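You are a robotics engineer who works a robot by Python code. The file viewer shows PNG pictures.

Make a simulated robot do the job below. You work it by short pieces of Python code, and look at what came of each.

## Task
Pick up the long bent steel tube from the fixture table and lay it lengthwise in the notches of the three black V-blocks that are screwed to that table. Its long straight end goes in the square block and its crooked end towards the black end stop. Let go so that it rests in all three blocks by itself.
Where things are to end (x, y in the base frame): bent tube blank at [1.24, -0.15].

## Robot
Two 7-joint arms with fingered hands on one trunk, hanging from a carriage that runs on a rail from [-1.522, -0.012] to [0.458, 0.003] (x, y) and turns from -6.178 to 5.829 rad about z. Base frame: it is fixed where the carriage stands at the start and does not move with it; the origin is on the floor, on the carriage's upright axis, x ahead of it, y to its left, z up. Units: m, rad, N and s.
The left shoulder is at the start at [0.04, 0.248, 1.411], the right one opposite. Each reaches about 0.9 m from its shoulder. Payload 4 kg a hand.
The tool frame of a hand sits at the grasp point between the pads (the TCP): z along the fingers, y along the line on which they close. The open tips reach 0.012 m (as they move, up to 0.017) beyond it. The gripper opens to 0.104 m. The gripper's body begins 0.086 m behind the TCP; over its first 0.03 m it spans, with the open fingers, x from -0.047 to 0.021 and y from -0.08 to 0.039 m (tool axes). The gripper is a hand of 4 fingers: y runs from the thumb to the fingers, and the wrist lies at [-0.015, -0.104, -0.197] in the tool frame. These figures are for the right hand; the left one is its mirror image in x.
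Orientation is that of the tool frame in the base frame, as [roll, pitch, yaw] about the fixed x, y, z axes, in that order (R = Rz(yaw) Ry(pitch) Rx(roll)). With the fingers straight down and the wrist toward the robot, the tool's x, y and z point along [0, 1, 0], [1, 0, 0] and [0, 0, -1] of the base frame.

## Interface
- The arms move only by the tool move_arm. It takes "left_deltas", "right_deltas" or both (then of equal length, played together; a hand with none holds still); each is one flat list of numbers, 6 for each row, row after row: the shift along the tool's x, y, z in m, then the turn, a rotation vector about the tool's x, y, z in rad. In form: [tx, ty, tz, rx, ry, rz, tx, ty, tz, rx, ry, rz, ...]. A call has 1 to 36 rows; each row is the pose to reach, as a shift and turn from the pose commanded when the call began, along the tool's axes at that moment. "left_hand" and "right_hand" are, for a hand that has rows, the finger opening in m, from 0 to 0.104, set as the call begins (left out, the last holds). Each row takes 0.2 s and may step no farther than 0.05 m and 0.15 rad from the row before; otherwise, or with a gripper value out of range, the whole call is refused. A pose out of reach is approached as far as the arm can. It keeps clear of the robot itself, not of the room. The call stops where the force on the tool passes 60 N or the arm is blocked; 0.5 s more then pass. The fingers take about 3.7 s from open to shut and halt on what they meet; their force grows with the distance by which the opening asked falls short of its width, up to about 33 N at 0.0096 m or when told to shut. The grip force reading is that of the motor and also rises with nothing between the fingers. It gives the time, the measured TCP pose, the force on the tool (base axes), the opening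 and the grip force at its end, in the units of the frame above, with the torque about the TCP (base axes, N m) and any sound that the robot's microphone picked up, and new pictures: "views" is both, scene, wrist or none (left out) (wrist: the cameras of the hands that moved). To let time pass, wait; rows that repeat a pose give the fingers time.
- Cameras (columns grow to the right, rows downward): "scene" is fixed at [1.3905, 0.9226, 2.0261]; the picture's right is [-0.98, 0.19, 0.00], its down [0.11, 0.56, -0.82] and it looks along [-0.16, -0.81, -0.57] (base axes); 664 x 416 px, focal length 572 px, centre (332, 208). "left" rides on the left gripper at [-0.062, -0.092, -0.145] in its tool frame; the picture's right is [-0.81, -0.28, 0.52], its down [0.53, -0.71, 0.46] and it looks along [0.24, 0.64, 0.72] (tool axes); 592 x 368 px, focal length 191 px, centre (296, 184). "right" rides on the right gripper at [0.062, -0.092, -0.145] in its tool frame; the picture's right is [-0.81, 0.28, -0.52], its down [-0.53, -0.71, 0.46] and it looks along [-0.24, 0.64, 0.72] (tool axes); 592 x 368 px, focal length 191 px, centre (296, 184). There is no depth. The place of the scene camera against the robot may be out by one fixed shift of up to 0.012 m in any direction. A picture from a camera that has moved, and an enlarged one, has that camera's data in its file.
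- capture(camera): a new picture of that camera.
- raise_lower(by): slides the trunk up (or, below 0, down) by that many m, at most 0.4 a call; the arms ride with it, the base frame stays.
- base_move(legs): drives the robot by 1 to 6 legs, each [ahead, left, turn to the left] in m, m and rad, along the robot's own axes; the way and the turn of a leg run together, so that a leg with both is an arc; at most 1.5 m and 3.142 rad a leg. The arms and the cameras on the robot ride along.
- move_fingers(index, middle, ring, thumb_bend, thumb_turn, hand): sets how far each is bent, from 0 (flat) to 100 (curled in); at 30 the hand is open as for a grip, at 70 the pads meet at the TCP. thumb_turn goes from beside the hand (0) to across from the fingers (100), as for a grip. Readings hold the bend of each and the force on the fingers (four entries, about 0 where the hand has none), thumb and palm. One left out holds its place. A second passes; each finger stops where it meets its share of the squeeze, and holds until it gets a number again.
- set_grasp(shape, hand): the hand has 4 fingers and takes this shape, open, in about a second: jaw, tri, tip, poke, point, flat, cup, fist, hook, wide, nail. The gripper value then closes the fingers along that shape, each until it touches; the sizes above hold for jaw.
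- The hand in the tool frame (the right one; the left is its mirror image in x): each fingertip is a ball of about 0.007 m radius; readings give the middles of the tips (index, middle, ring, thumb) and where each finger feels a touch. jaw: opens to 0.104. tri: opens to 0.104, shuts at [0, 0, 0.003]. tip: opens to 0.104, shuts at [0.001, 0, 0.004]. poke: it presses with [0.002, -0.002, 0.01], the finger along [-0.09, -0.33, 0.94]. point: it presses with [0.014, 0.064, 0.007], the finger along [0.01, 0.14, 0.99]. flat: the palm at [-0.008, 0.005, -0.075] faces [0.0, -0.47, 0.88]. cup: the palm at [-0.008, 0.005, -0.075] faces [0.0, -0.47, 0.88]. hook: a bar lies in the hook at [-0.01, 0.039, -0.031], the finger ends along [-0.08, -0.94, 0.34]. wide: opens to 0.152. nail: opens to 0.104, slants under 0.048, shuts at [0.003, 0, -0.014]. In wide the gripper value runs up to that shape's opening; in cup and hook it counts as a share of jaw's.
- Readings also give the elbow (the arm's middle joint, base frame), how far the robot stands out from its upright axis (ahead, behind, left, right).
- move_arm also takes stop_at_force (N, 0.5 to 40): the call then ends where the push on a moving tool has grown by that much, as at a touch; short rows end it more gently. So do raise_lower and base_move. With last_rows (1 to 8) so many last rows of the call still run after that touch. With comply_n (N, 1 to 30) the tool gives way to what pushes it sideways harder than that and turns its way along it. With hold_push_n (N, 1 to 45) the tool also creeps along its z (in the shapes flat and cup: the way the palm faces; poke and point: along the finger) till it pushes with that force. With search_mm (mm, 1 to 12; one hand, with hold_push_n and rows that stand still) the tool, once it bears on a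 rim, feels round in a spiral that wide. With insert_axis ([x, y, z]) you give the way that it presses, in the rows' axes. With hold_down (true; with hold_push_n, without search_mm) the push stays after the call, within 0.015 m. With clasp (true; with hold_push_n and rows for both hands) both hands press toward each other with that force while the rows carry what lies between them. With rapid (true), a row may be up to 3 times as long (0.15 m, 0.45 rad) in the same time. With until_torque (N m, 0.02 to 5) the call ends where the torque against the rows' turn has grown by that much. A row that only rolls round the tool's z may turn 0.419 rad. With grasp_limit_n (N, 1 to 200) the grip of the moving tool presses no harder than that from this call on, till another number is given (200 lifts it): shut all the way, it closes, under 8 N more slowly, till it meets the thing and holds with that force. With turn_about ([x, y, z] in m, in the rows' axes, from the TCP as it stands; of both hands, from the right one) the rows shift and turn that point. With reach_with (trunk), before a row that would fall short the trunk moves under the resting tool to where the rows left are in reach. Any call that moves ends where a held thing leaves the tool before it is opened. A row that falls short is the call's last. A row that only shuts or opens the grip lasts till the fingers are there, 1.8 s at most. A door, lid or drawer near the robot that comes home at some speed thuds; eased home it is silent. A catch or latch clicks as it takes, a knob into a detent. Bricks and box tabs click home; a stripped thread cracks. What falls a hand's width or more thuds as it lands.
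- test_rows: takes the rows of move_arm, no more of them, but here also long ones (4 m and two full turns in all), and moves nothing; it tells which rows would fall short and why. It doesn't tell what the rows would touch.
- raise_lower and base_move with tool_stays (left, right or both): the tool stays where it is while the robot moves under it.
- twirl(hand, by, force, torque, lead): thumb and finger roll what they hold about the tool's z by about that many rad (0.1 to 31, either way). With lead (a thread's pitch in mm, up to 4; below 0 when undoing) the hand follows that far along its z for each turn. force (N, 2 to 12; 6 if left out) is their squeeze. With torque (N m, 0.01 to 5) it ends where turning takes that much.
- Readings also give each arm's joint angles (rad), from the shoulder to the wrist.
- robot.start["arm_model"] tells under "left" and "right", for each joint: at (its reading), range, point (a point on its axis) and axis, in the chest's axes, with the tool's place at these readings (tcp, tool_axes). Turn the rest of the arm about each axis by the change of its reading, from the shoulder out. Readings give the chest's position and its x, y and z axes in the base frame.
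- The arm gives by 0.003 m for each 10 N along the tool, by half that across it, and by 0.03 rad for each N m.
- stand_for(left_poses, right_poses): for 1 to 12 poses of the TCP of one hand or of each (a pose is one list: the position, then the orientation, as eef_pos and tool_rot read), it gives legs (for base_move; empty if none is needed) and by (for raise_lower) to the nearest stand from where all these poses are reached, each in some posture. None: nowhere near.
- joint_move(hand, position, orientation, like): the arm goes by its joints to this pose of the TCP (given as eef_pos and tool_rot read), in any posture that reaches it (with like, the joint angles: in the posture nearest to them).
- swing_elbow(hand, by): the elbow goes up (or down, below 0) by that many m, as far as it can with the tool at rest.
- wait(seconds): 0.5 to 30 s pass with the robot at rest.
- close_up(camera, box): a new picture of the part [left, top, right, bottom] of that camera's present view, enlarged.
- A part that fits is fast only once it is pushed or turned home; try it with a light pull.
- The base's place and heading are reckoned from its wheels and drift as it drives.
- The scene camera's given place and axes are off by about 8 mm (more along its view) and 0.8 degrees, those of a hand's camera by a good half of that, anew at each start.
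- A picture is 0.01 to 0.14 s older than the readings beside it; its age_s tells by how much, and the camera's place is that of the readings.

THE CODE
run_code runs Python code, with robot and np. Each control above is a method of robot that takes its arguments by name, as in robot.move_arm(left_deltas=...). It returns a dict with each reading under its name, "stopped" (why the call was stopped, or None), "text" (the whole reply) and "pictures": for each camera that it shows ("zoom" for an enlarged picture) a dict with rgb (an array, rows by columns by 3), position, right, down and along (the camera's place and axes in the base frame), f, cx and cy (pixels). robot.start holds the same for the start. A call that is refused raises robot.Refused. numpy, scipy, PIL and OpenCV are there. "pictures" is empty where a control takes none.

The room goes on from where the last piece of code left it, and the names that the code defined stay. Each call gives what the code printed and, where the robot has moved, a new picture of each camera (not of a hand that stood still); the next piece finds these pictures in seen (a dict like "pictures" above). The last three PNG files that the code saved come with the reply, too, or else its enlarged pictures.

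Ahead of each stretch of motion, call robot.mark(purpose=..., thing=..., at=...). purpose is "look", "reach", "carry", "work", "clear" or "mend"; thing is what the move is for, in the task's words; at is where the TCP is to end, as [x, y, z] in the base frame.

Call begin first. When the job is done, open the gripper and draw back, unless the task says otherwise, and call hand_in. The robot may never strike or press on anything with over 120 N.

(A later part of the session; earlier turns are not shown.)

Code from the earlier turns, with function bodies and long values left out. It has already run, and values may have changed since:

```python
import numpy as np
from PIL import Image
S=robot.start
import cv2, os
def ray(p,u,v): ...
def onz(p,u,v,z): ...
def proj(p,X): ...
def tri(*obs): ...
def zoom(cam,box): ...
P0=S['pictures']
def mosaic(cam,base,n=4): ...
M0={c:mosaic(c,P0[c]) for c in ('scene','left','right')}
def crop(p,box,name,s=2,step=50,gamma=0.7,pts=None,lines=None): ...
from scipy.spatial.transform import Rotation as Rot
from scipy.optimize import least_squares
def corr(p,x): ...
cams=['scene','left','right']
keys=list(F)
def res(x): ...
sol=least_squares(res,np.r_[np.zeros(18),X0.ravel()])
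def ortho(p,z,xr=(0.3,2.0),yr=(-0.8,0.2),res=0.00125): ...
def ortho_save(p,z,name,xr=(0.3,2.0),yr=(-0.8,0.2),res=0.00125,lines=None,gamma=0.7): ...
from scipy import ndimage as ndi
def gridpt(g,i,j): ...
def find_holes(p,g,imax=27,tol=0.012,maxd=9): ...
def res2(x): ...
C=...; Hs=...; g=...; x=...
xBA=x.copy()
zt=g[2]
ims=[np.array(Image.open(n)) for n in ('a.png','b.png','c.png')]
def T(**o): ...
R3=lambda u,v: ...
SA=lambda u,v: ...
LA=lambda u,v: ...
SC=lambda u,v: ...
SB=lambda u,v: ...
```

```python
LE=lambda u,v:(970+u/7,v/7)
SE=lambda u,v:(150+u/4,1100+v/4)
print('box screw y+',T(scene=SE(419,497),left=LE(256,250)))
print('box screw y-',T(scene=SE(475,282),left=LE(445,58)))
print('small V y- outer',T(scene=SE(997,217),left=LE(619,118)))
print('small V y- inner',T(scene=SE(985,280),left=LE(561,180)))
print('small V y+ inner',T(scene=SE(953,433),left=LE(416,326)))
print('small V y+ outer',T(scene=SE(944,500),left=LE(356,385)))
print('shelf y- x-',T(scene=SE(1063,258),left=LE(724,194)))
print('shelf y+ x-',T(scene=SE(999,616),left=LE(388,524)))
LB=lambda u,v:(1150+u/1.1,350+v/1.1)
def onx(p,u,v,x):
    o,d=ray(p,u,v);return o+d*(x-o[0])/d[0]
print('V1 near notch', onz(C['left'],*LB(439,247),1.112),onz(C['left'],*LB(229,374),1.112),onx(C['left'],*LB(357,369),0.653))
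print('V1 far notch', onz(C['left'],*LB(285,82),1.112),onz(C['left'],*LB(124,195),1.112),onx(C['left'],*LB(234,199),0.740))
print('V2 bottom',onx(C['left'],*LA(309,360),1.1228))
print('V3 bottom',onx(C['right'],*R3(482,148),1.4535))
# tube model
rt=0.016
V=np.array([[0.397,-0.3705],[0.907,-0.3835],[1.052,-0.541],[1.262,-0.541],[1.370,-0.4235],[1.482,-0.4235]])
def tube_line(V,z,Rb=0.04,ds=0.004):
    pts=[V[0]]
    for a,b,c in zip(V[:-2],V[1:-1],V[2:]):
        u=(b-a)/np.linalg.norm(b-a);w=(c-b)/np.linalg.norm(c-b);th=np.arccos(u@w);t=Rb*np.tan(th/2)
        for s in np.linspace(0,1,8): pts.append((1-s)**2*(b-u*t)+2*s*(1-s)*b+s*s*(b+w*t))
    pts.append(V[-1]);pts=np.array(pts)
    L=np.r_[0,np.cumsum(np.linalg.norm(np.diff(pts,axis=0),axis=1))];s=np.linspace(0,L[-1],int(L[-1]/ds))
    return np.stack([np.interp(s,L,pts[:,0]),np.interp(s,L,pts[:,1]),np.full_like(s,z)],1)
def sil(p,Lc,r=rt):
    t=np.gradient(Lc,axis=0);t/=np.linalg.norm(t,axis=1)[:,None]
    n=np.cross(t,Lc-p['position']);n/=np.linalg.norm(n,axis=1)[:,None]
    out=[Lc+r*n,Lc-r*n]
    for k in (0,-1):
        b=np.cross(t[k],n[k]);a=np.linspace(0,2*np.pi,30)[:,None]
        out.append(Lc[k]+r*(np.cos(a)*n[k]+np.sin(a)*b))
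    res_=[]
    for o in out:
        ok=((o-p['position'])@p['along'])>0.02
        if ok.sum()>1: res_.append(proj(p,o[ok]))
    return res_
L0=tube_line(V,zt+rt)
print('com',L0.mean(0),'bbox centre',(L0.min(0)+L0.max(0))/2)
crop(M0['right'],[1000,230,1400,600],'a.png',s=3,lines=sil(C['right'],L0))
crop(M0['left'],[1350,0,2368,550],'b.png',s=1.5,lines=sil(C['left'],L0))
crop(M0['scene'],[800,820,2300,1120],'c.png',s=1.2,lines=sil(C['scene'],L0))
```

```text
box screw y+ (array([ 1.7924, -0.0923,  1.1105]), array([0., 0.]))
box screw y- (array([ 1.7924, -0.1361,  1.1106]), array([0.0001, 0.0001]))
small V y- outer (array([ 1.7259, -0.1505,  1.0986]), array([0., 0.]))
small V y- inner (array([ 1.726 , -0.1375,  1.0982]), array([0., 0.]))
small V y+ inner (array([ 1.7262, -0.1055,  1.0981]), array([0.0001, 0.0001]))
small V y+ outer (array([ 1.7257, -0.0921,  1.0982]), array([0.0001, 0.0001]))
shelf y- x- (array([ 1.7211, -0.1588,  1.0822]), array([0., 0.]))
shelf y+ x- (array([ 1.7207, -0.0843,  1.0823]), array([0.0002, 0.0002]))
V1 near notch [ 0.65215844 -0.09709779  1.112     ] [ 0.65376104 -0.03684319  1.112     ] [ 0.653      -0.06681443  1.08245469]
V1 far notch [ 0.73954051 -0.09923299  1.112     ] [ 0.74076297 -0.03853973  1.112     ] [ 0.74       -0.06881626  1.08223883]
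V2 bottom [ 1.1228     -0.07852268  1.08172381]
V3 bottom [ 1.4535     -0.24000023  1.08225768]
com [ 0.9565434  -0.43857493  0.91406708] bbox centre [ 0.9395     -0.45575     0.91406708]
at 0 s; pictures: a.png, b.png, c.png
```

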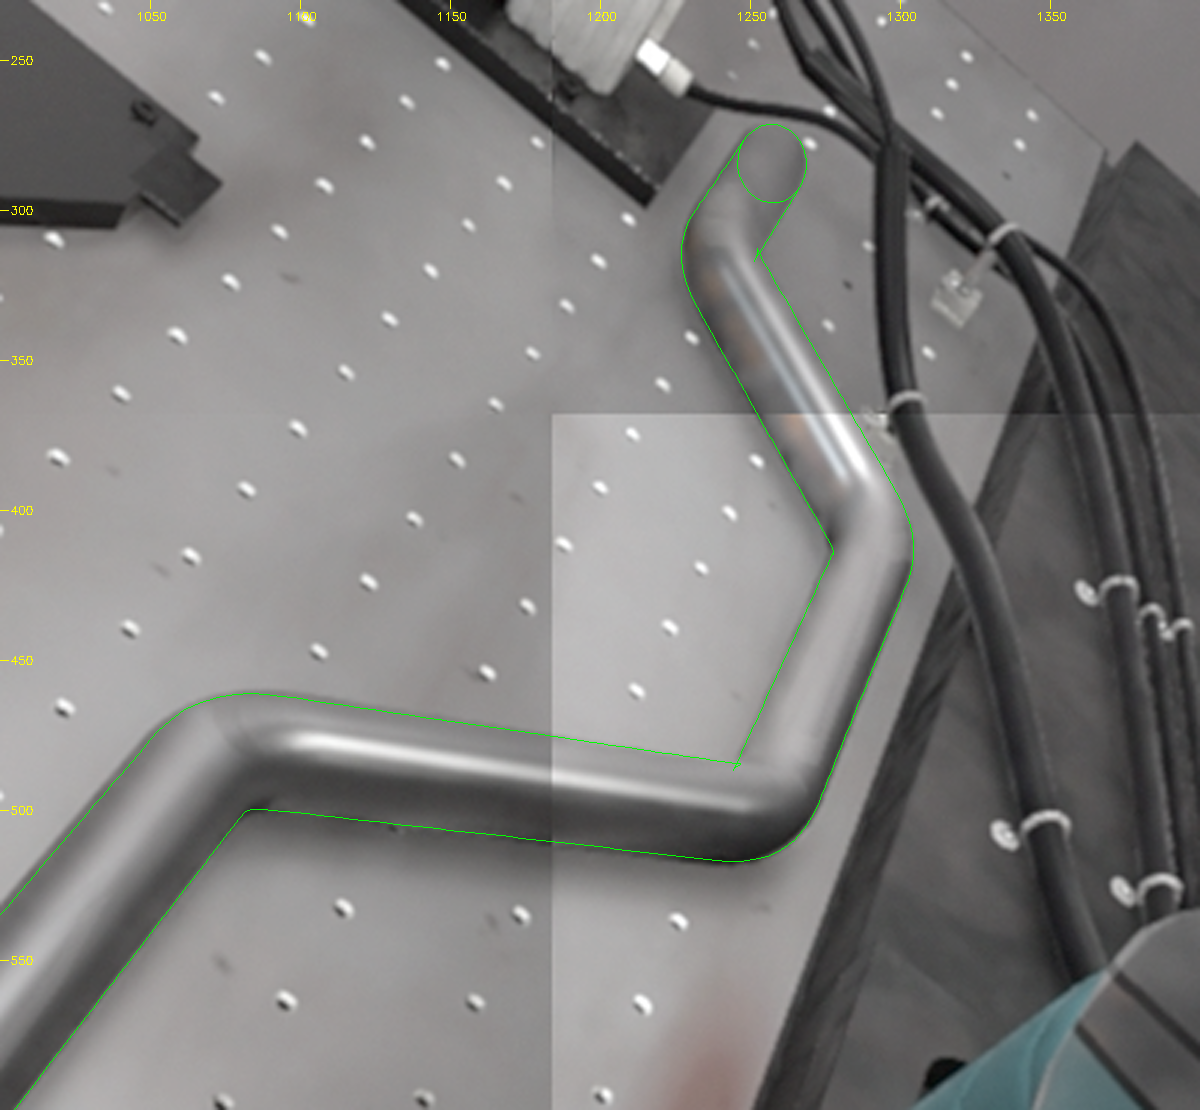

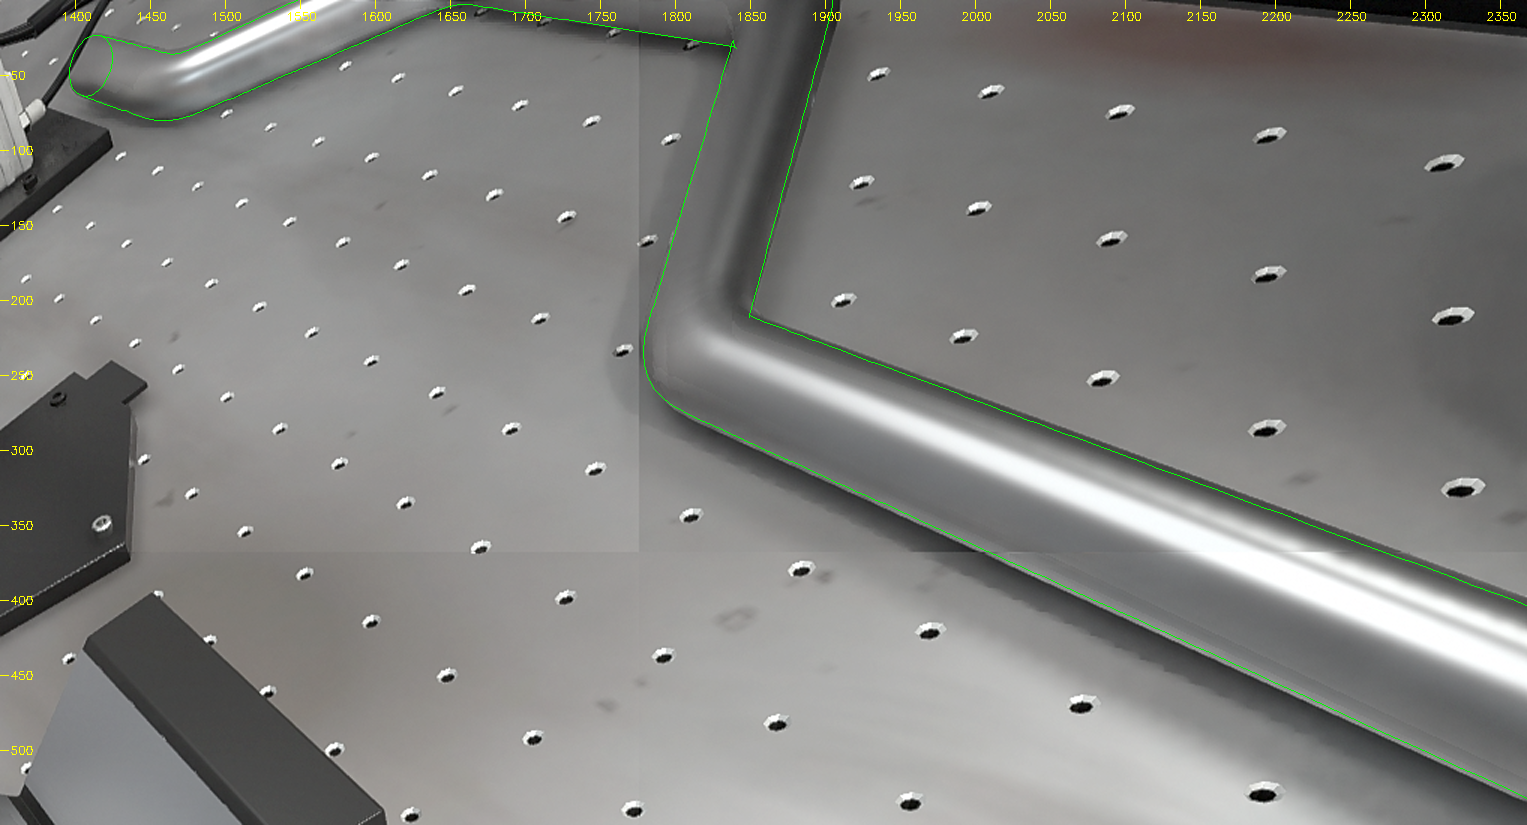

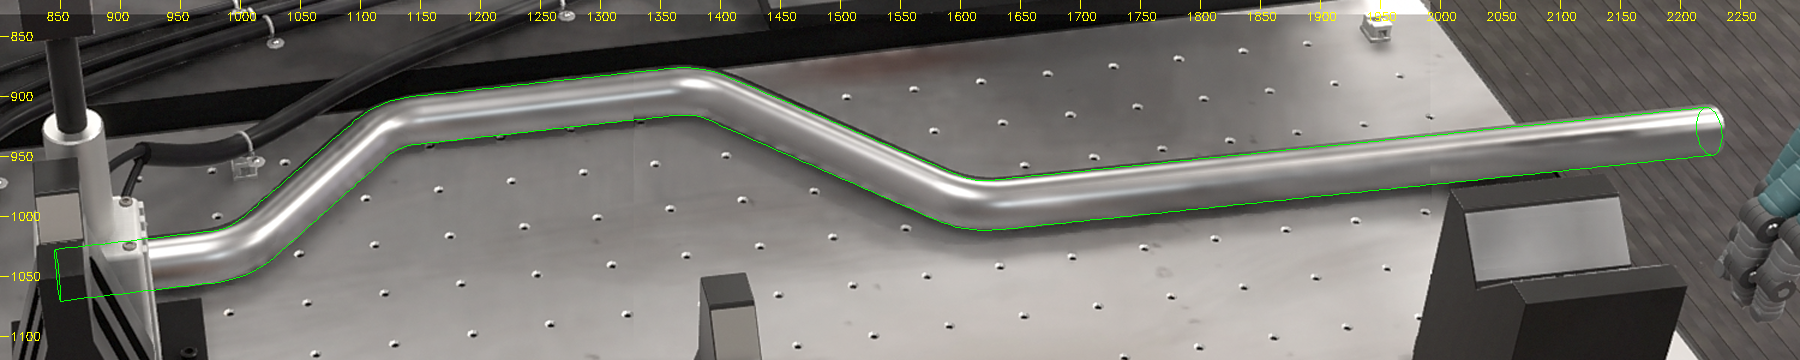

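```python
rt=0.0167
dg=(V[2]-V[1])/np.linalg.norm(V[2]-V[1])
psi=np.arctan2(dg[0],-dg[1]);print('yaw of closing axis',psi)
def Rdown(psi): return Rot.from_euler('xyz',[np.pi,0,np.pi/2+psi]).as_matrix()
G=np.array([0.957,-0.438,0.918]);Rg=Rdown(psi)
way=[G+[0,0,0.12],G,G+[-0.1,0,0.008],G+[-0.1,0.08,0.16],G+[-0.08,0.17,0.24],G+[0.1,0.28,0.245],G+[0.3,0.302,0.23],G+[0.3,0.302,0.19],G+[0.27,0.28,0.32]]
AM=S['arm_model']
def fk(side,q):
    m=AM[side];Tm=np.eye(4);pts=[]
    for a,p,q0,qi in zip(m['axis'],m['point'],m['at'],q):
        a=np.array(a);a=a/np.linalg.norm(a);p=np.array(p)
        pts.append(Tm[:3,:3]@p+Tm[:3,3])
        R=Rot.from_rotvec(a*(qi-q0)).as_matrix();E=np.eye(4);E[:3,:3]=R;E[:3,3]=p-R@p;Tm=Tm@E
    return Tm[:3,:3]@np.array(m['tcp'])+Tm[:3,3],Tm[:3,:3]@np.array(m['tool_axes']).T,np.array(pts)
def ik(side,p,R,q0,X,th,zc):
    Rb=Rot.from_euler('z',th).as_matrix();pc=Rb.T@(p-[X,0,zc]);Rc=Rb.T@R
    rg=np.array(AM[side]['range'])
    def f(q):
        a,b,_=fk(side,q);return np.r_[(a-pc)*100,Rot.from_matrix(b@Rc.T).as_rotvec()*30,(q-q0)*0.1]
    s=least_squares(f,np.clip(q0,rg[:,0]+1e-3,rg[:,1]-1e-3),bounds=(rg[:,0],rg[:,1]))
    el=Rb@fk(side,s.x)[2][3]+[X,0,zc]
    return s.x,np.linalg.norm(s.fun[:6]),el
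for X,th,zc in [(0.45,0.45,1.41),(0.45,0.6,1.41),(0.45,0.6,1.51),(0.45,0.74,1.51)]:
    q=np.array(S['right_joint angles']);print(X,th,zc)
    for w in way:
        q,e,el=ik('right',w,Rg,q,X,th,zc);print('  ',w.round(2),q.round(2),round(e,3),el.round(2))
eul=list(Rot.from_matrix(Rg).as_euler('xyz'))
print(robot.stand_for(right_poses=[list(map(float,w))+eul for w in way])['text'])
```

```text
yaw of closing axis 0.7440993450278421
0.45 0.45 1.41
   [ 0.96 -0.44  1.04] [-0.    2.09 -1.22  1.81  0.77  0.5   0.76] 0.001 [ 0.73 -0.47  1.55]
   [ 0.96 -0.44  0.92] [-0.01  1.74 -1.22  1.57  0.75  0.43  0.64] 0.0 [ 0.75 -0.49  1.44]
   [ 0.86 -0.44  0.93] [ 0.06  1.85 -1.51  1.8   1.16  0.55  0.15] 0.001 [ 0.73 -0.5   1.47]
   [ 0.86 -0.36  1.08] [ 0.1   2.34 -1.37  2.3   1.2   0.43  0.24] 0.0 [ 0.69 -0.44  1.61]
   [ 0.88 -0.27  1.16] [ 0.17  2.57 -1.09  2.51  1.17  0.24  0.55] 0.26 [ 0.65 -0.4   1.67]
   [ 1.06 -0.16  1.16] [-0.22  2.13 -0.24  2.06  1.74 -0.28  0.22] 0.002 [ 0.77 -0.43  1.56]
   [ 1.26 -0.14  1.15] [-1.15  2.23  0.61  1.16  2.43 -0.55 -0.52] 0.003 [ 0.88 -0.34  1.47]
   [ 1.26 -0.14  1.11] [-1.15  2.35  0.38  1.13  2.86 -0.44 -0.8 ] 0.137 [ 0.9  -0.31  1.48]
   [ 1.23 -0.16  1.24] [-0.7   2.34  0.13  1.34  2.8  -0.56 -0.67] 0.0 [ 0.85 -0.34  1.57]
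0.45 0.6 1.41
   [ 0.96 -0.44  1.04] [ 0.09  2.13 -1.53  1.82  0.97  0.65  0.57] 0.001 [ 0.78 -0.43  1.56]
   [ 0.96 -0.44  0.92] [ 0.11  1.79 -1.58  1.57  1.08  0.61  0.41] 0.0 [ 0.8  -0.45  1.45]
   [ 0.86 -0.44  0.93] [ 0.1   1.85 -1.78  1.78  1.32  0.76  0.07] 0.001 [ 0.79 -0.45  1.47]
   [ 0.86 -0.36  1.08] [ 0.04  2.38 -1.61  2.29  1.28  0.65  0.14] 0.0 [ 0.75 -0.39  1.62]
   [ 0.88 -0.27  1.16] [ 0.84  2.57 -1.57  2.51 -0.94  0.26  2.41] 1.363 [ 0.58 -0.46  1.58]
   [ 1.06 -0.16  1.16] [-0.01  2.31 -0.65  2.16 -0.71  0.08  2.74] 0.001 [ 0.79 -0.37  1.62]
   [ 1.26 -0.14  1.15] [-0.79  2.15  0.1   1.32 -0.42  0.44  2.45] 0.002 [ 0.9  -0.32  1.51]
   [ 1.26 -0.14  1.11] [-0.93  2.12  0.19  1.29 -0.4   0.39  2.39] 0.0 [ 0.91 -0.32  1.49]
   [ 1.23 -0.16  1.24] [-0.38  2.22 -0.19  1.48 -0.41  0.52  2.49] 0.001 [ 0.85 -0.34  1.58]
0.45 0.6 1.51
   [ 0.96 -0.44  1.04] [-0.3   1.87 -1.28  1.62  1.24  0.71  0.35] 0.001 [ 0.83 -0.43  1.57]
   [ 0.96 -0.44  0.92] [-0.21  1.48 -1.26  1.25  1.04  0.62  0.42] 0.001 [ 0.8  -0.45  1.45]
   [ 0.86 -0.44  0.93] [-0.34  1.54 -1.36  1.49  1.39  0.78  0.05] 0.001 [ 0.8  -0.45  1.47]
   [ 0.86 -0.36  1.08] [-0.28  2.04 -1.41  2.11  1.6   0.77 -0.13] 0.001 [ 0.83 -0.41  1.63]
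   [ 0.88 -0.27  1.16] [-0.21  2.34 -1.25  2.43  1.8   0.64 -0.19] 0.0 [ 0.81 -0.36  1.71]
   [ 1.06 -0.16  1.16] [-0.51  2.33 -0.51  2.06  2.06  0.27  0.02] 0.001 [ 0.87 -0.32  1.68]
   [ 1.26 -0.14  1.15] [-1.15  2.12  0.32  1.22  2.86 -0.32 -0.89] 0.13 [ 0.92 -0.31  1.56]
   [ 1.26 -0.14  1.11] [-1.15  2.12  0.28  1.29  2.86 -0.22 -0.88] 2.648 [ 0.92 -0.31  1.55]
   [ 1.23 -0.16  1.24] [-0.64  2.15 -0.1   1.46  2.84 -0.36 -0.82] 0.001 [ 0.88 -0.34  1.63]
0.45 0.74 1.51
   [ 0.96 -0.44  1.04] [ 0.38  1.9  -2.    1.8  -1.57 -0.67  3.  ] 5.588 [ 0.83 -0.42  1.58]
   [ 0.96 -0.44  0.92] [-1.15  1.47 -0.48  1.46 -1.52 -0.7   3.  ] 5.36 [ 0.84 -0.41  1.47]
   [ 0.86 -0.44  0.93] [-1.15  1.46 -0.68  1.54 -1.55 -0.91  3.  ] 2.572 [ 0.83 -0.42  1.47]
   [ 0.86 -0.36  1.08] [-0.09  2.   -1.75  2.09 -1.56 -0.9   3.  ] 0.26 [ 0.86 -0.38  1.62]
   [ 0.88 -0.27  1.16] [-0.08  2.32 -1.56  2.42 -1.45 -0.72  2.98] 0.0 [ 0.83 -0.34  1.71]
   [ 1.06 -0.16  1.16] [-0.14  2.2  -0.89  2.12 -1.06 -0.23  3.  ] 0.001 [ 0.87 -0.33  1.68]
   [ 1.26 -0.14  1.15] [-0.85  1.84  0.12  1.33 -0.64  0.33  2.46] 0.004 [ 0.92 -0.33  1.55]
   [ 1.26 -0.14  1.11] [-1.15  1.85  0.35  1.25 -0.48  0.29  2.3 ] 0.001 [ 0.93 -0.32  1.52]
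   [ 1.23 -0.16  1.24] [-1.06  1.4   0.95  1.55 -1.52  0.81  2.93] 0.002 [ 0.85 -0.41  1.48]
legs: [[0.4426, 0.0034, 0.0], [0.0, 0.0, 1.047]]
by: -0.1
at 0 s; pictures: scene
```

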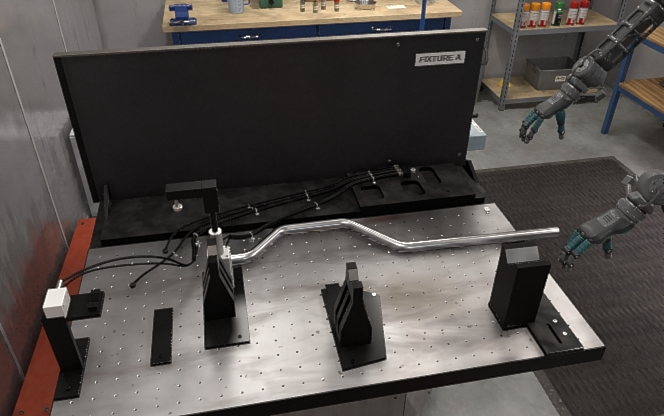

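```python
for idx in ([1],[7],[1,7],[1,2,3,7],[4],[1,4,7]):
    r=robot.stand_for(right_poses=[list(map(float,way[i]))+eul for i in idx]);print(idx,r.get('legs'),r.get('by'))
def dense(way,ds=0.02):
    out=[way[0]]
    for a,b in zip(way[:-1],way[1:]):
        n=int(np.ceil(np.linalg.norm(b-a)/ds));out+= [a+(b-a)*k/n for k in range(1,n+1)]
    return out
for X,th,zc in [(0.445,0.5,1.41),(0.445,0.74,1.41),(0.445,1.0,1.41),(0.445,0.74,1.49),(0.445,1.0,1.49)]:
    q=np.array(S['right_joint angles']);print(X,th,zc)
    p0=Rot.from_euler('z',th).apply([0.45,-0.483,-0.212])+[X,0,zc]
    for s in np.linspace(0,1,15): q,e,el=ik('right',p0+(way[0]-p0)*s,Rdown(th+(psi-th)*s),q,X,th,zc)
    for w in dense(way,0.03):
        q,e,el=ik('right',w,Rg,q,X,th,zc)
        if any(np.allclose(w,u) for u in way): print('  ',w.round(2),q.round(2),round(e,3),el.round(2))
```

```text
[1] [[0.4426, 0.0034, 0.0]] -0.1
[7] [[0.4426, 0.0034, 0.0], [0.0, 0.0, 1.047]] 0.0
[1, 7] [[0.4426, 0.0034, 0.0], [0.0, 0.0, 1.047]] -0.1
[1, 2, 3, 7] [[0.4546, 0.0034, 0.0], [0.0, 0.0, 0.524]] 0.0
[4] [[0.2926, 0.0022, 0.0]] 0.0
[1, 4, 7] [[0.4426, 0.0034, 0.0], [0.0, 0.0, 1.047]] -0.1
0.445 0.5 1.41
   [ 0.96 -0.44  1.04] [ 0.26  2.08 -1.43  1.81  0.58  0.47  0.88] 0.0 [ 0.72 -0.47  1.54]
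   [ 0.96 -0.44  0.92] [ 0.36  1.75 -1.59  1.56  0.73  0.45  0.65] 0.0 [ 0.75 -0.49  1.44]
   [ 0.86 -0.44  0.93] [ 0.45  1.87 -1.87  1.79  1.06  0.52  0.21] 0.0 [ 0.72 -0.5   1.47]
   [ 0.86 -0.36  1.08] [ 0.32  2.35 -1.55  2.29  0.98  0.35  0.39] 0.0 [ 0.66 -0.45  1.6 ]
   [ 0.88 -0.27  1.16] [ 0.28  2.57 -1.2   2.51  0.99  0.22  0.69] 0.26 [ 0.64 -0.4   1.66]
   [ 1.06 -0.16  1.16] [-0.34  2.52 -0.43  2.08  1.16  0.16  1.05] 0.0 [ 0.79 -0.32  1.64]
   [ 1.26 -0.14  1.15] [-0.97  2.57 -0.13  1.19  0.56  0.51  1.85] 0.0 [ 0.9  -0.24  1.54]
   [ 1.26 -0.14  1.11] [-1.06  2.53 -0.06  1.15  0.58  0.47  1.8 ] 0.0 [ 0.91 -0.24  1.51]
   [ 1.23 -0.16  1.24] [-0.66  2.57 -0.24  1.37  0.38  0.56  1.99] 0.0 [ 0.85 -0.27  1.6 ]
0.445 0.74 1.41
   [ 0.96 -0.44  1.04] [ 0.68  2.24 -2.    1.78  0.56  0.57  0.8 ] 0.0 [ 0.73 -0.44  1.54]
   [ 0.96 -0.44  0.92] [ 1.08  1.97 -2.43  1.53  0.75  0.56  0.57] 0.0 [ 0.77 -0.45  1.44]
   [ 0.86 -0.44  0.93] [ 1.12  2.18 -2.55  1.73  0.74  0.55  0.37] 0.0 [ 0.71 -0.47  1.46]
   [ 0.86 -0.36  1.08] [ 0.63  2.53 -2.04  2.25  0.7   0.43  0.52] 0.0 [ 0.66 -0.42  1.6 ]
   [ 0.88 -0.27  1.16] [-0.26  2.57 -1.57  2.47  1.48  0.96  0.13] 3.374 [ 0.83 -0.26  1.66]
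   [ 1.06 -0.16  1.16] [ 0.38  2.29 -1.04  2.2  -1.1   0.16  3.  ] 0.0 [ 0.77 -0.39  1.6 ]
   [ 1.26 -0.14  1.15] [ 0.32  1.59 -0.51  1.41 -1.37  0.75  2.88] 0.001 [ 0.88 -0.38  1.41]
   [ 1.26 -0.14  1.11] [ 0.29  1.53 -0.54  1.38 -1.39  0.69  2.86] 0.0 [ 0.88 -0.37  1.39]
   [ 1.23 -0.16  1.24] [ 0.41  1.87 -0.62  1.55 -1.11  0.75  2.86] 0.0 [ 0.85 -0.39  1.49]
0.445 1.0 1.41
   [ 0.96 -0.44  1.04] [ 0.98  2.5  -2.38  1.66  0.41  0.69  0.86] 0.0 [ 0.74 -0.4   1.53]
   [ 0.96 -0.44  0.92] [ 1.49  2.51 -2.57  1.41  0.02  0.61  1.01] 0.001 [ 0.71 -0.42  1.4 ]
   [ 0.86 -0.44  0.93] [ 1.27  2.57 -2.57  1.63  0.12  0.56  0.91] 4.661 [ 0.7  -0.42  1.46]
   [ 0.86 -0.36  1.08] [ 0.6   2.57 -2.43  2.13  0.9   0.73  0.31] 0.0 [ 0.75 -0.35  1.61]
   [ 0.88 -0.27  1.16] [-0.14  2.57 -2.05  2.45  1.32  1.06  0.19] 0.0 [ 0.86 -0.19  1.67]
   [ 1.06 -0.16  1.16] [ 0.49  2.57 -1.5   2.25  0.54  0.18  1.32] 0.004 [ 0.78 -0.31  1.64]
   [ 1.26 -0.14  1.15] [-0.05  2.19 -1.07  1.52  0.51  0.43  1.63] 0.0 [ 0.92 -0.23  1.58]
   [ 1.26 -0.14  1.11] [-0.04  2.09 -1.06  1.49  0.5   0.38  1.59] 0.0 [ 0.93 -0.24  1.55]
   [ 1.23 -0.16  1.24] [ 0.04  2.44 -1.18  1.65  0.52  0.56  1.68] 0.0 [ 0.87 -0.22  1.64]
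0.445 0.74 1.49
   [ 0.96 -0.44  1.04] [ 0.98  2.09 -2.27  1.63  0.58  0.52  0.72] 0.0 [ 0.75 -0.46  1.55]
   [ 0.96 -0.44  0.92] [ 0.75  1.49 -2.57  1.29  1.44  0.89  0.31] 0.0 [ 0.87 -0.39  1.44]
   [ 0.86 -0.44  0.93] [ 0.6   1.51 -2.57  1.5   1.59  1.04  0.05] 0.0 [ 0.86 -0.4   1.45]
   [ 0.86 -0.36  1.08] [ 0.48  2.18 -2.09  2.12  1.29  0.6  -0.01] 0.0 [ 0.77 -0.42  1.63]
   [ 0.88 -0.27  1.16] [ 0.46  2.44 -1.81  2.44  1.43  0.33 -0.04] 0.0 [ 0.72 -0.4   1.69]
   [ 1.06 -0.16  1.16] [ 0.03  2.19 -0.96  2.13  2.18  0.11 -0.28] 0.0 [ 0.84 -0.35  1.66]
   [ 1.26 -0.14  1.15] [ 0.15  1.43 -0.38  1.33  1.68 -0.68 -0.31] 0.001 [ 0.88 -0.37  1.44]
   [ 1.26 -0.14  1.11] [ 0.17  1.34 -0.41  1.26  1.63 -0.66 -0.35] 0.0 [ 0.88 -0.36  1.41]
   [ 1.23 -0.16  1.24] [ 0.2   1.84 -0.62  1.54  2.1  -0.55 -0.36] 0.0 [ 0.86 -0.38  1.56]
0.445 1.0 1.49
   [ 0.96 -0.44  1.04] [ 1.27  2.44 -2.54  1.51  0.32  0.63  0.84] 0.0 [ 0.74 -0.42  1.54]
   [ 0.96 -0.44  0.92] [ 1.89  2.57 -2.57  1.1  -0.48  0.72  1.26] 2.028 [ 0.71 -0.41  1.38]
   [ 0.86 -0.44  0.93] [ 1.58  2.57 -2.57  1.39 -0.4   0.62  1.3 ] 8.624 [ 0.69 -0.42  1.46]
   [ 0.86 -0.36  1.08] [ 0.97  2.57 -2.56  2.    0.75  0.53  0.33] 0.0 [ 0.71 -0.4   1.62]
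   [ 0.88 -0.27  1.16] [ 0.53  2.57 -2.24  2.36  1.19  0.56  0.1 ] 0.0 [ 0.76 -0.33  1.7 ]
   [ 1.06 -0.16  1.16] [ 0.58  2.34 -1.65  2.18  1.47  0.11  0.27] 0.0 [ 0.83 -0.33  1.66]
   [ 1.26 -0.14  1.15] [-0.35  2.08 -0.95  1.45  0.95  0.44  1.24] 0.0 [ 0.96 -0.21  1.61]
   [ 1.26 -0.14  1.11] [-0.39  1.97 -0.88  1.39  0.93  0.39  1.2 ] 0.0 [ 0.97 -0.22  1.58]
   [ 1.23 -0.16  1.24] [-0.21  2.34 -1.16  1.64  0.99  0.56  1.26] 0.0 [ 0.92 -0.19  1.69]
at 0 s; pictures: scene
```

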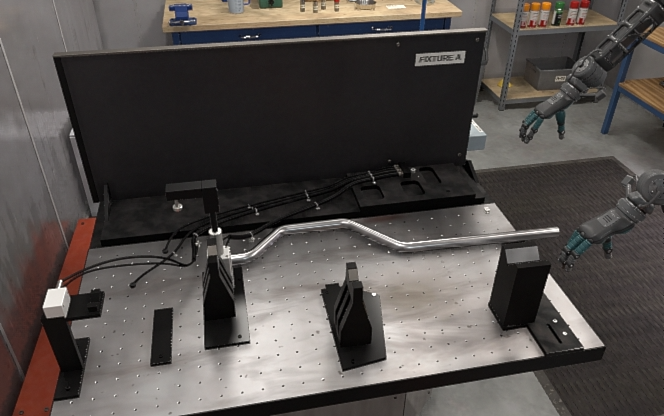

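```python
th=0.52;ch=0.452
Lc=ch*(th/2)/np.sin(th/2);a0=0.0075-th/2
pe=Rot.from_euler('z',th).apply([0.45,-0.483,1.198])+[ch,0.003,0]
robot.mark(purpose='reach',thing='long bent steel tube',at=[float(v) for v in pe])
r=robot.base_move(legs=[[float(Lc*np.cos(a0)),float(Lc*np.sin(a0)),th]])
print(r['text'])
```

```text
time_s: 3.0
left_eef_pos: [0.9506, 0.3257, 1.1569]
left_tool_rot: [3.141, 0.0, 2.108]
left_force: [-0.9, -0.9, 0.7]
left_wrist_torque: [0.02, 0.01, 0.03]
left_gripper_width: 0.1036
left_grip_force: 0.0
left_shape: jaw
left_bend: [30.0, 30.0, 30.0, 30.0, 97.0]
left_finger forces: [0.1, 0.1, 0.0, 0.0, 0.0, 0.1]
left_fingertips: [[-0.0066, 0.058, 0.0025], [0.011, 0.0592, 0.0045], [0.0275, 0.0605, -0.0001], [0.0002, -0.0594, 0.0018]]
left_joint angles: [0.735, 0.073, -0.674, 1.637, 0.113, -1.662, 0.679]
left_elbow: [0.5476, 0.3614, 1.1863]
right_eef_pos: [1.0752, -0.1836, 1.1996]
right_tool_rot: [-3.139, 0.0, 2.105]
right_force: [0.2, 0.1, -0.3]
right_wrist_torque: [0.03, 0.01, 0.05]
right_gripper_width: 0.1038
right_grip_force: 0.1
right_shape: jaw
right_bend: [30.0, 30.0, 30.0, 30.0, 97.0]
right_finger forces: [0.0, 0.1, 0.1, 0.1, 0.0, 0.0]
right_fingertips: [[0.006, 0.0574, 0.0034], [-0.0112, 0.0587, 0.0036], [-0.0284, 0.0584, -0.0007], [0.0003, -0.0585, 0.0019]]
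right_joint angles: [-0.208, 2.557, -0.541, 2.086, 0.846, 0.103, 1.527]
right_elbow: [0.77, -0.3148, 1.6617]
trunk travel left (down, up): [-0.533, 0.23]
robot x, y, heading: [0.4442, 0.0018, 0.536]
stands out: [0.676, 0.094, 0.321, 0.54]
chest position: [0.4427, 0.0026, 1.4103]
chest axes: [[0.86, 0.5103, -0.0001], [-0.5103, 0.86, -0.0002], [0.0, 0.0002, 1.0]]
at 3 s; pictures: scene, right, left
```

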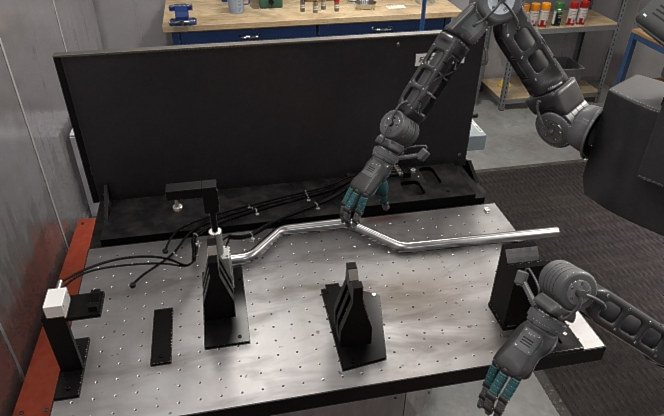

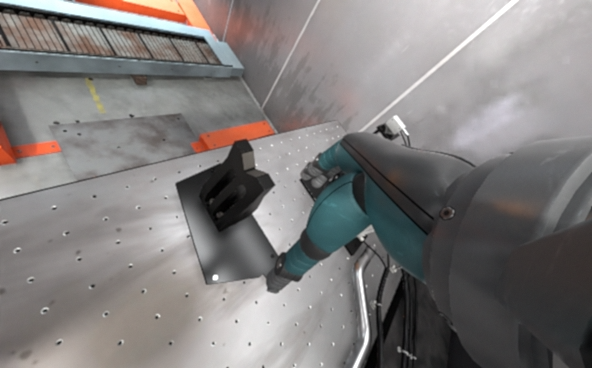

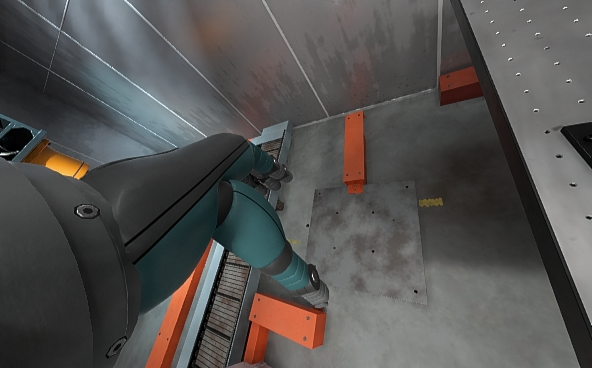

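```python
last=r
def Rof(r,side='right'): return Rot.from_euler('xyz',r[side+'_tool_rot']).as_matrix()
def corr_tool(p,x,Rt,base=None):
    q=corr(p,np.r_[Rt@x[:3],Rt@x[3:6]])
    if base is not None:
        Rb=Rot.from_euler('z',base[2]).as_matrix();c0=np.array([0.444,0.002,0])
        q['position']=Rb@(q['position']-c0)+c0+[base[0],base[1],0]
        for k in ('right','down','along'): q[k]=Rb@q[k]
    return q
mount={c:np.r_[Rof(S,c).T@xBA[6*i:6*i+3],Rof(S,c).T@xBA[6*i+3:6*i+6]] for i,c in enumerate(cams) if c!='scene'}
def locate(p,maxd0=0.6):
    q=p
    for it,(tol,md) in enumerate([(0.015,maxd0),(0.006,1.0),(0.004,1.1)]):
        h=find_holes(q,g,tol=tol,maxd=md)
        f=lambda x:np.r_[((proj(corr(p,x),gridpt(g,h[:,0],h[:,1]))-h[:,2:])).ravel(),x/0.02]
        s=least_squares(f,np.zeros(6),loss='soft_l1');q=corr(p,s.x)
    print('holes',len(h),'rms',np.std(s.fun[:-6]).round(2),'corr',s.x.round(4))
    return q,h
M1={c:mosaic(c,P0[c]) for c in cams}
R1=r
C1r,h1r=locate(corr_tool(M1['right'],mount['right'],Rof(r)))
C1l,h1l=locate(corr_tool(M1['left'],mount['left'],Rof(r,'left')),0.8)
ch_=np.array(r['chest position']);A=np.array(r['chest axes'])
ls=[]
for z in (1.30,1.25,1.20):
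    ls.append(proj(C['scene'],[np.r_[(ch_+a*A[0]+b*A[1])[:2],z] for a,b in [(0.094,-0.16),(0.094,0.16),(-0.094,0.16),(-0.094,-0.16),(0.094,-0.16)]]))
crop(M1['scene'],[1900,0,2656,1200],'a.png',s=0.9,step=100,lines=ls)
```

```text
holes 68 rms 0.51 corr [ 0.0013  0.001  -0.0001 -0.0012 -0.0005 -0.0001]
holes 12 rms 0.24 corr [ 0.0027  0.0006 -0.0029 -0.0034 -0.0012  0.0009]
at 3 s; pictures: a.png
```

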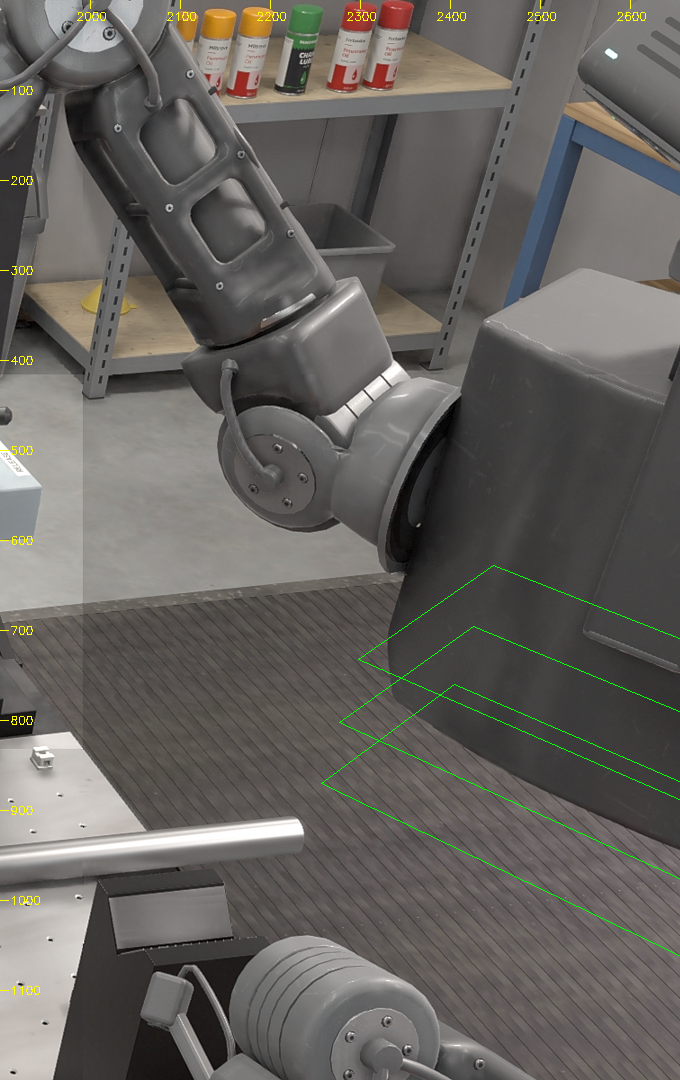

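```python
from scipy.interpolate import CubicSpline, PchipInterpolator
def rows_to(poses,r=None):
    r=r or last;p0=np.array(r['right_eef_pos']);R0=Rof(r);out=[]
    for p,R in poses:
        out+=list(R0.T@(np.array(p)-p0))+list(Rot.from_matrix(R0.T@R).as_rotvec())
    return [float(v) for v in out]
def smooth_path(pts,n,R0,R1,ease=(0.25,0.25)):
    pts=np.array(pts,float);t=np.r_[0,np.cumsum(np.linalg.norm(np.diff(pts,axis=0),axis=1))]
    f=PchipInterpolator(t,pts);tt=np.linspace(0,t[-1],500);P=f(tt)
    L=np.r_[0,np.cumsum(np.linalg.norm(np.diff(P,axis=0),axis=1))]
    u=(np.arange(n)+0.5)/n
    v=np.ones(n)
    if ease[0]>0: v=np.minimum(v,u/ease[0])
    if ease[1]>0: v=np.minimum(v,(1-u)/ease[1])
    s=np.cumsum(v)/v.sum()
    rv=Rot.from_matrix(R0.T@R1).as_rotvec()
    return [(f(np.interp(k*L[-1],L,tt)),R0@Rot.from_rotvec(rv*k).as_matrix()) for k in s]
way=[G+[0.01,0.02,0.13],G,G+[-0.085,0,0.008],G+[-0.088,0.08,0.10],G+[-0.08,0.165,0.2],G+[-0.04,0.215,0.24],G+[0.1,0.285,0.24],G+[0.3,0.302,0.23],G+[0.3,0.302,0.19],G+[0.27,0.28,0.32]]
t=robot.test_rows(right_deltas=rows_to([(w,Rg) for w in way]))
print(t['text'])
```

```text
every row is in reach
right fingertips at the last pose, as now bent (base frame): [[1.265, -0.113, 1.235], [1.278, -0.125, 1.234], [1.289, -0.138, 1.238], [1.184, -0.197, 1.236]]
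at 3 s; pictures: scene
```

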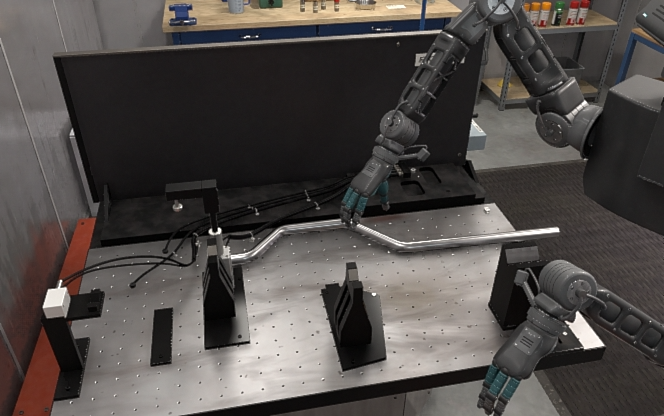

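```python
def show(r):
    print('stopped',r['stopped'],'t',r['time_s'])
    for k in r:
        if k.startswith('right_') or 'sound' in k or k in('chest position',): print(' ',k,r[k])
p0=np.array(last['right_eef_pos'])
pre=G+[-0.001,-0.001,0.045]
path=smooth_path([p0,G+[0.05,0.11,0.215],G+[0.008,0.018,0.115],pre],13,Rof(last),Rg)
robot.mark(purpose='reach',thing='long bent steel tube',at=[float(v) for v in G])
last=robot.move_arm(right_deltas=rows_to(path),right_hand=0.066)
show(last)
M2=mosaic('right',P0['right'])
C2r,h2=locate(corr_tool(M2,mount['right'],Rof(last)),0.45)
R2=last
L0=tube_line(V,zt+rt)
Cn=corr_tool(M2,mount['right'],Rof(last))
tips=np.array(last['right_eef_pos'])+np.array(last['right_fingertips'])@Rof(last).T
crop(M2,[700,400,1700,1400],'a.png',s=1.1,step=100,lines=sil(C2r,L0),pts=proj(Cn,tips))
```

```text
stopped None t 6.0
  right_eef_pos [0.957, -0.4383, 0.9626]
  right_tool_rot [-3.141, 0.0, 2.314]
  right_force [-0.9, -0.3, -0.7]
  right_wrist_torque [-0.02, -0.01, 0.01]
  right_gripper_width 0.0687
  right_grip_force 0.0
  right_shape jaw
  right_bend [45.0, 45.0, 45.0, 43.0, 99.0]
  right_finger forces [0.0, 0.1, 0.0, 0.0, 0.1, 0.0]
  right_fingertips [[0.0055, 0.0388, 0.0041], [-0.011, 0.0397, 0.0043], [-0.0265, 0.0412, 0.0002], [-0.0004, -0.0415, 0.0032]]
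  right_joint angles [0.445, 1.888, -1.667, 1.649, 0.654, 0.461, 0.733]
  right_elbow [0.7358, -0.4799, 1.4701]
  chest position [0.443, 0.0027, 1.4103]
holes 77 rms 0.59 corr [-0.0012  0.0008 -0.0004 -0.0009 -0.0006 -0.0007]
at 6 s; pictures: scene, right, a.png
```

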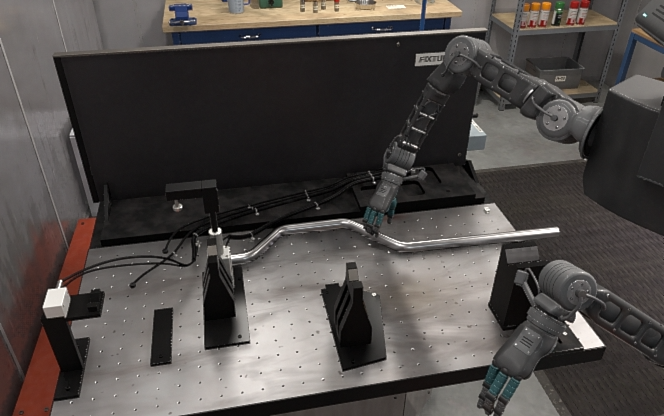

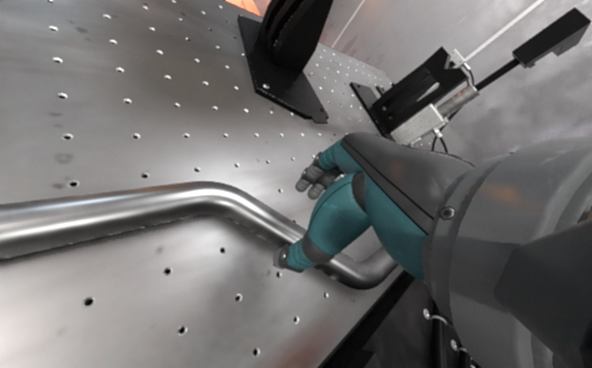

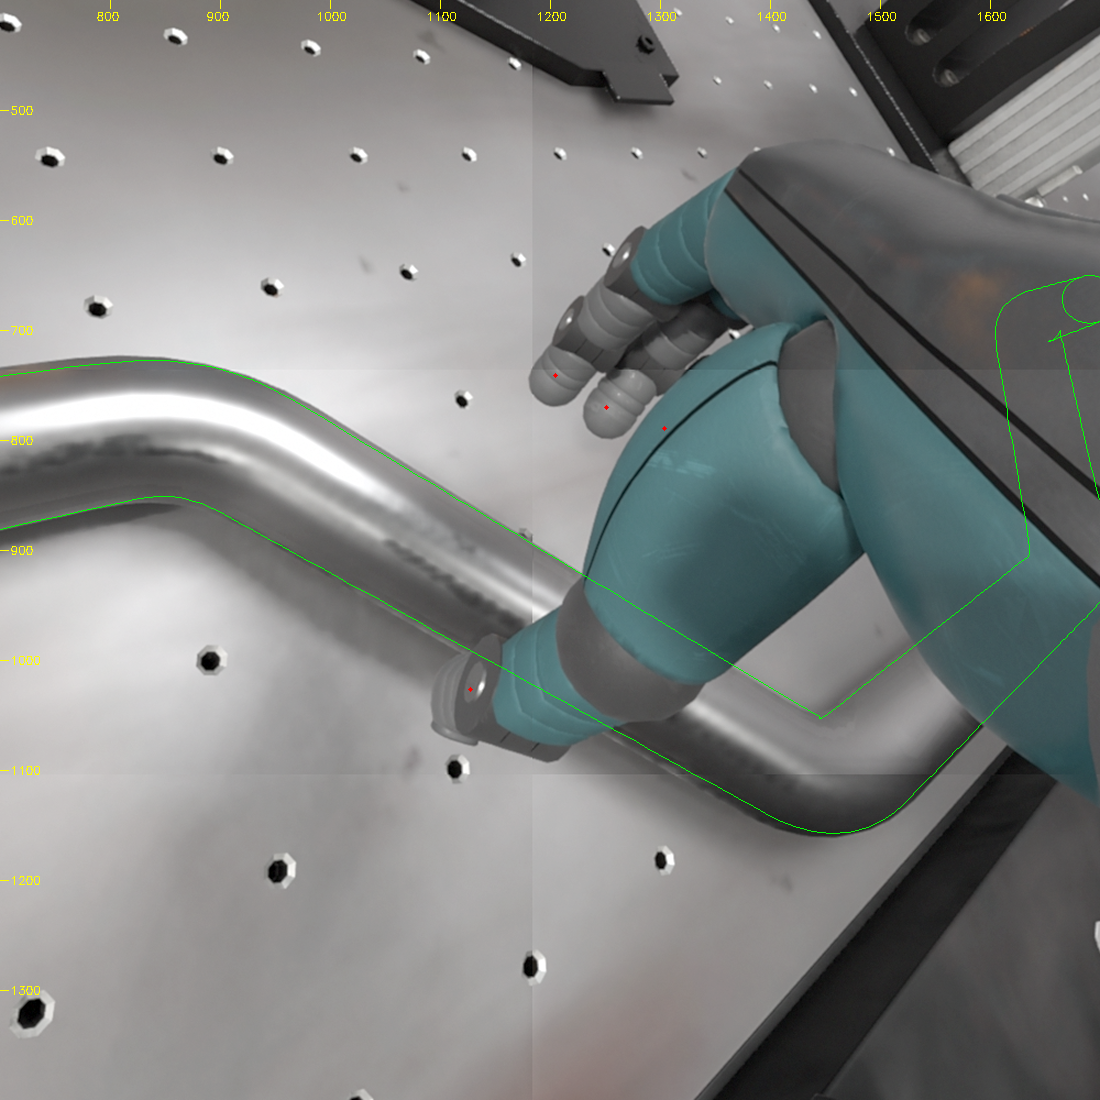

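```python
G=np.array([0.956,-0.4355,0.9125])
p0=np.array(last['right_eef_pos'])
robot.mark(purpose='reach',thing='long bent steel tube',at=[float(v) for v in G])
path=[(np.r_[p0[:2]+(G-p0)[:2]*min(1,2*s),p0[2]+(G[2]-p0[2])*s],Rg) for s in np.linspace(0.1,1,10)]
last=robot.move_arm(right_deltas=rows_to(path),right_hand=0.052,stop_at_force=6)
show(last)
```

```text
stopped None t 8.5
  right_eef_pos [0.956, -0.4352, 0.9128]
  right_tool_rot [-3.14, 0.0, 2.314]
  right_force [-0.3, 0.1, 0.0]
  right_wrist_torque [0.01, -0.01, 0.02]
  right_gripper_width 0.0523
  right_grip_force 0.1
  right_shape jaw
  right_bend [50.0, 50.0, 50.0, 50.0, 100.0]
  right_finger forces [0.0, 0.1, 0.1, 0.0, 0.1, 0.0]
  right_fingertips [[0.0065, 0.0333, 0.004], [-0.0112, 0.0329, 0.0042], [-0.0271, 0.0344, 0.0004], [0.0001, -0.0342, 0.0024]]
  right_joint angles [0.492, 1.751, -1.763, 1.541, 0.777, 0.471, 0.606]
  right_elbow [0.7545, -0.4794, 1.4334]
  chest position [0.4431, 0.0027, 1.4103]
at 9 s; pictures: scene, right
```

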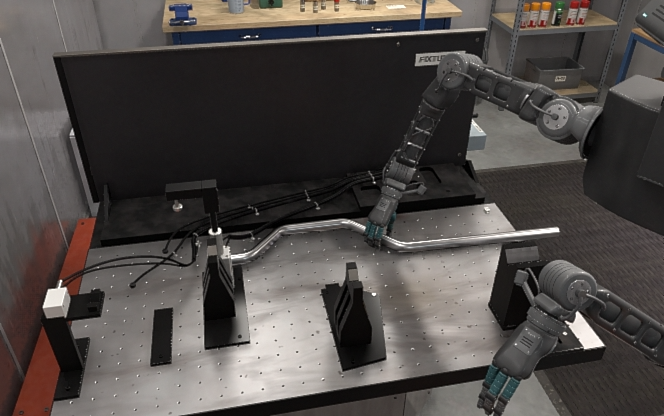

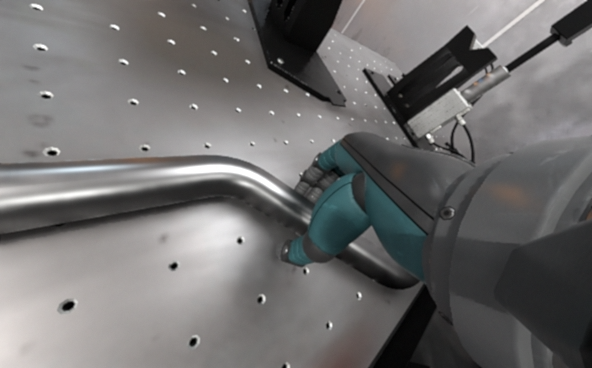

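```python
robot.mark(purpose='reach',thing='long bent steel tube',at=[float(v) for v in G])
last=robot.move_arm(right_deltas=[0.0]*6,right_hand=0.0)
show(last)
R3_=last
M3=mosaic('right',P0['right'])
C3r,h3=locate(corr_tool(M3,mount['right'],Rof(last)),0.45)
Cn=corr_tool(M3,mount['right'],Rof(last))
tips=np.array(last['right_eef_pos'])+np.array(last['right_fingertips'])@Rof(last).T
crop(M3,[0,400,1800,1300],'a.png',s=0.9,step=100,lines=sil(C3r,L0,rt),pts=proj(Cn,tips))
```

```text
stopped None t 11.0
  right_eef_pos [0.9564, -0.4338, 0.9112]
  right_tool_rot [3.141, 0.0, 2.32]
  right_force [0.6, 1.0, 0.4]
  right_mean force [0.19, 0.34, 0.23]
  right_wrist_torque [0.06, -0.05, 0.15]
  right_gripper_width 0.0235
  right_grip_force 33.1
  right_shape jaw
  right_bend [61.0, 61.0, 60.0, 60.0, 100.0]
  right_finger forces [19.0, 14.2, 4.2, 0.0, 32.5, 0.0]
  right_fingertips [[0.0052, 0.0203, 0.0023], [-0.0113, 0.02, 0.0038], [-0.0266, 0.021, -0.0001], [0.0002, -0.0186, 0.0025]]
  right_touch [[0.0056, 0.0159, 0.0029], [-0.0101, 0.0168, 0.0047], [-0.0274, 0.0159, -0.0008], [-0.0004, -0.0169, 0.002]]
  right_joint angles [0.49, 1.749, -1.763, 1.538, 0.773, 0.476, 0.604]
  right_elbow [0.7545, -0.4794, 1.4334]
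  chest position [0.443, 0.0029, 1.4103]
holes 63 rms 0.39 corr [-0.0002  0.0009 -0.0006 -0.001  -0.0001  0.0021]
at 11 s; pictures: scene, right, a.png
```

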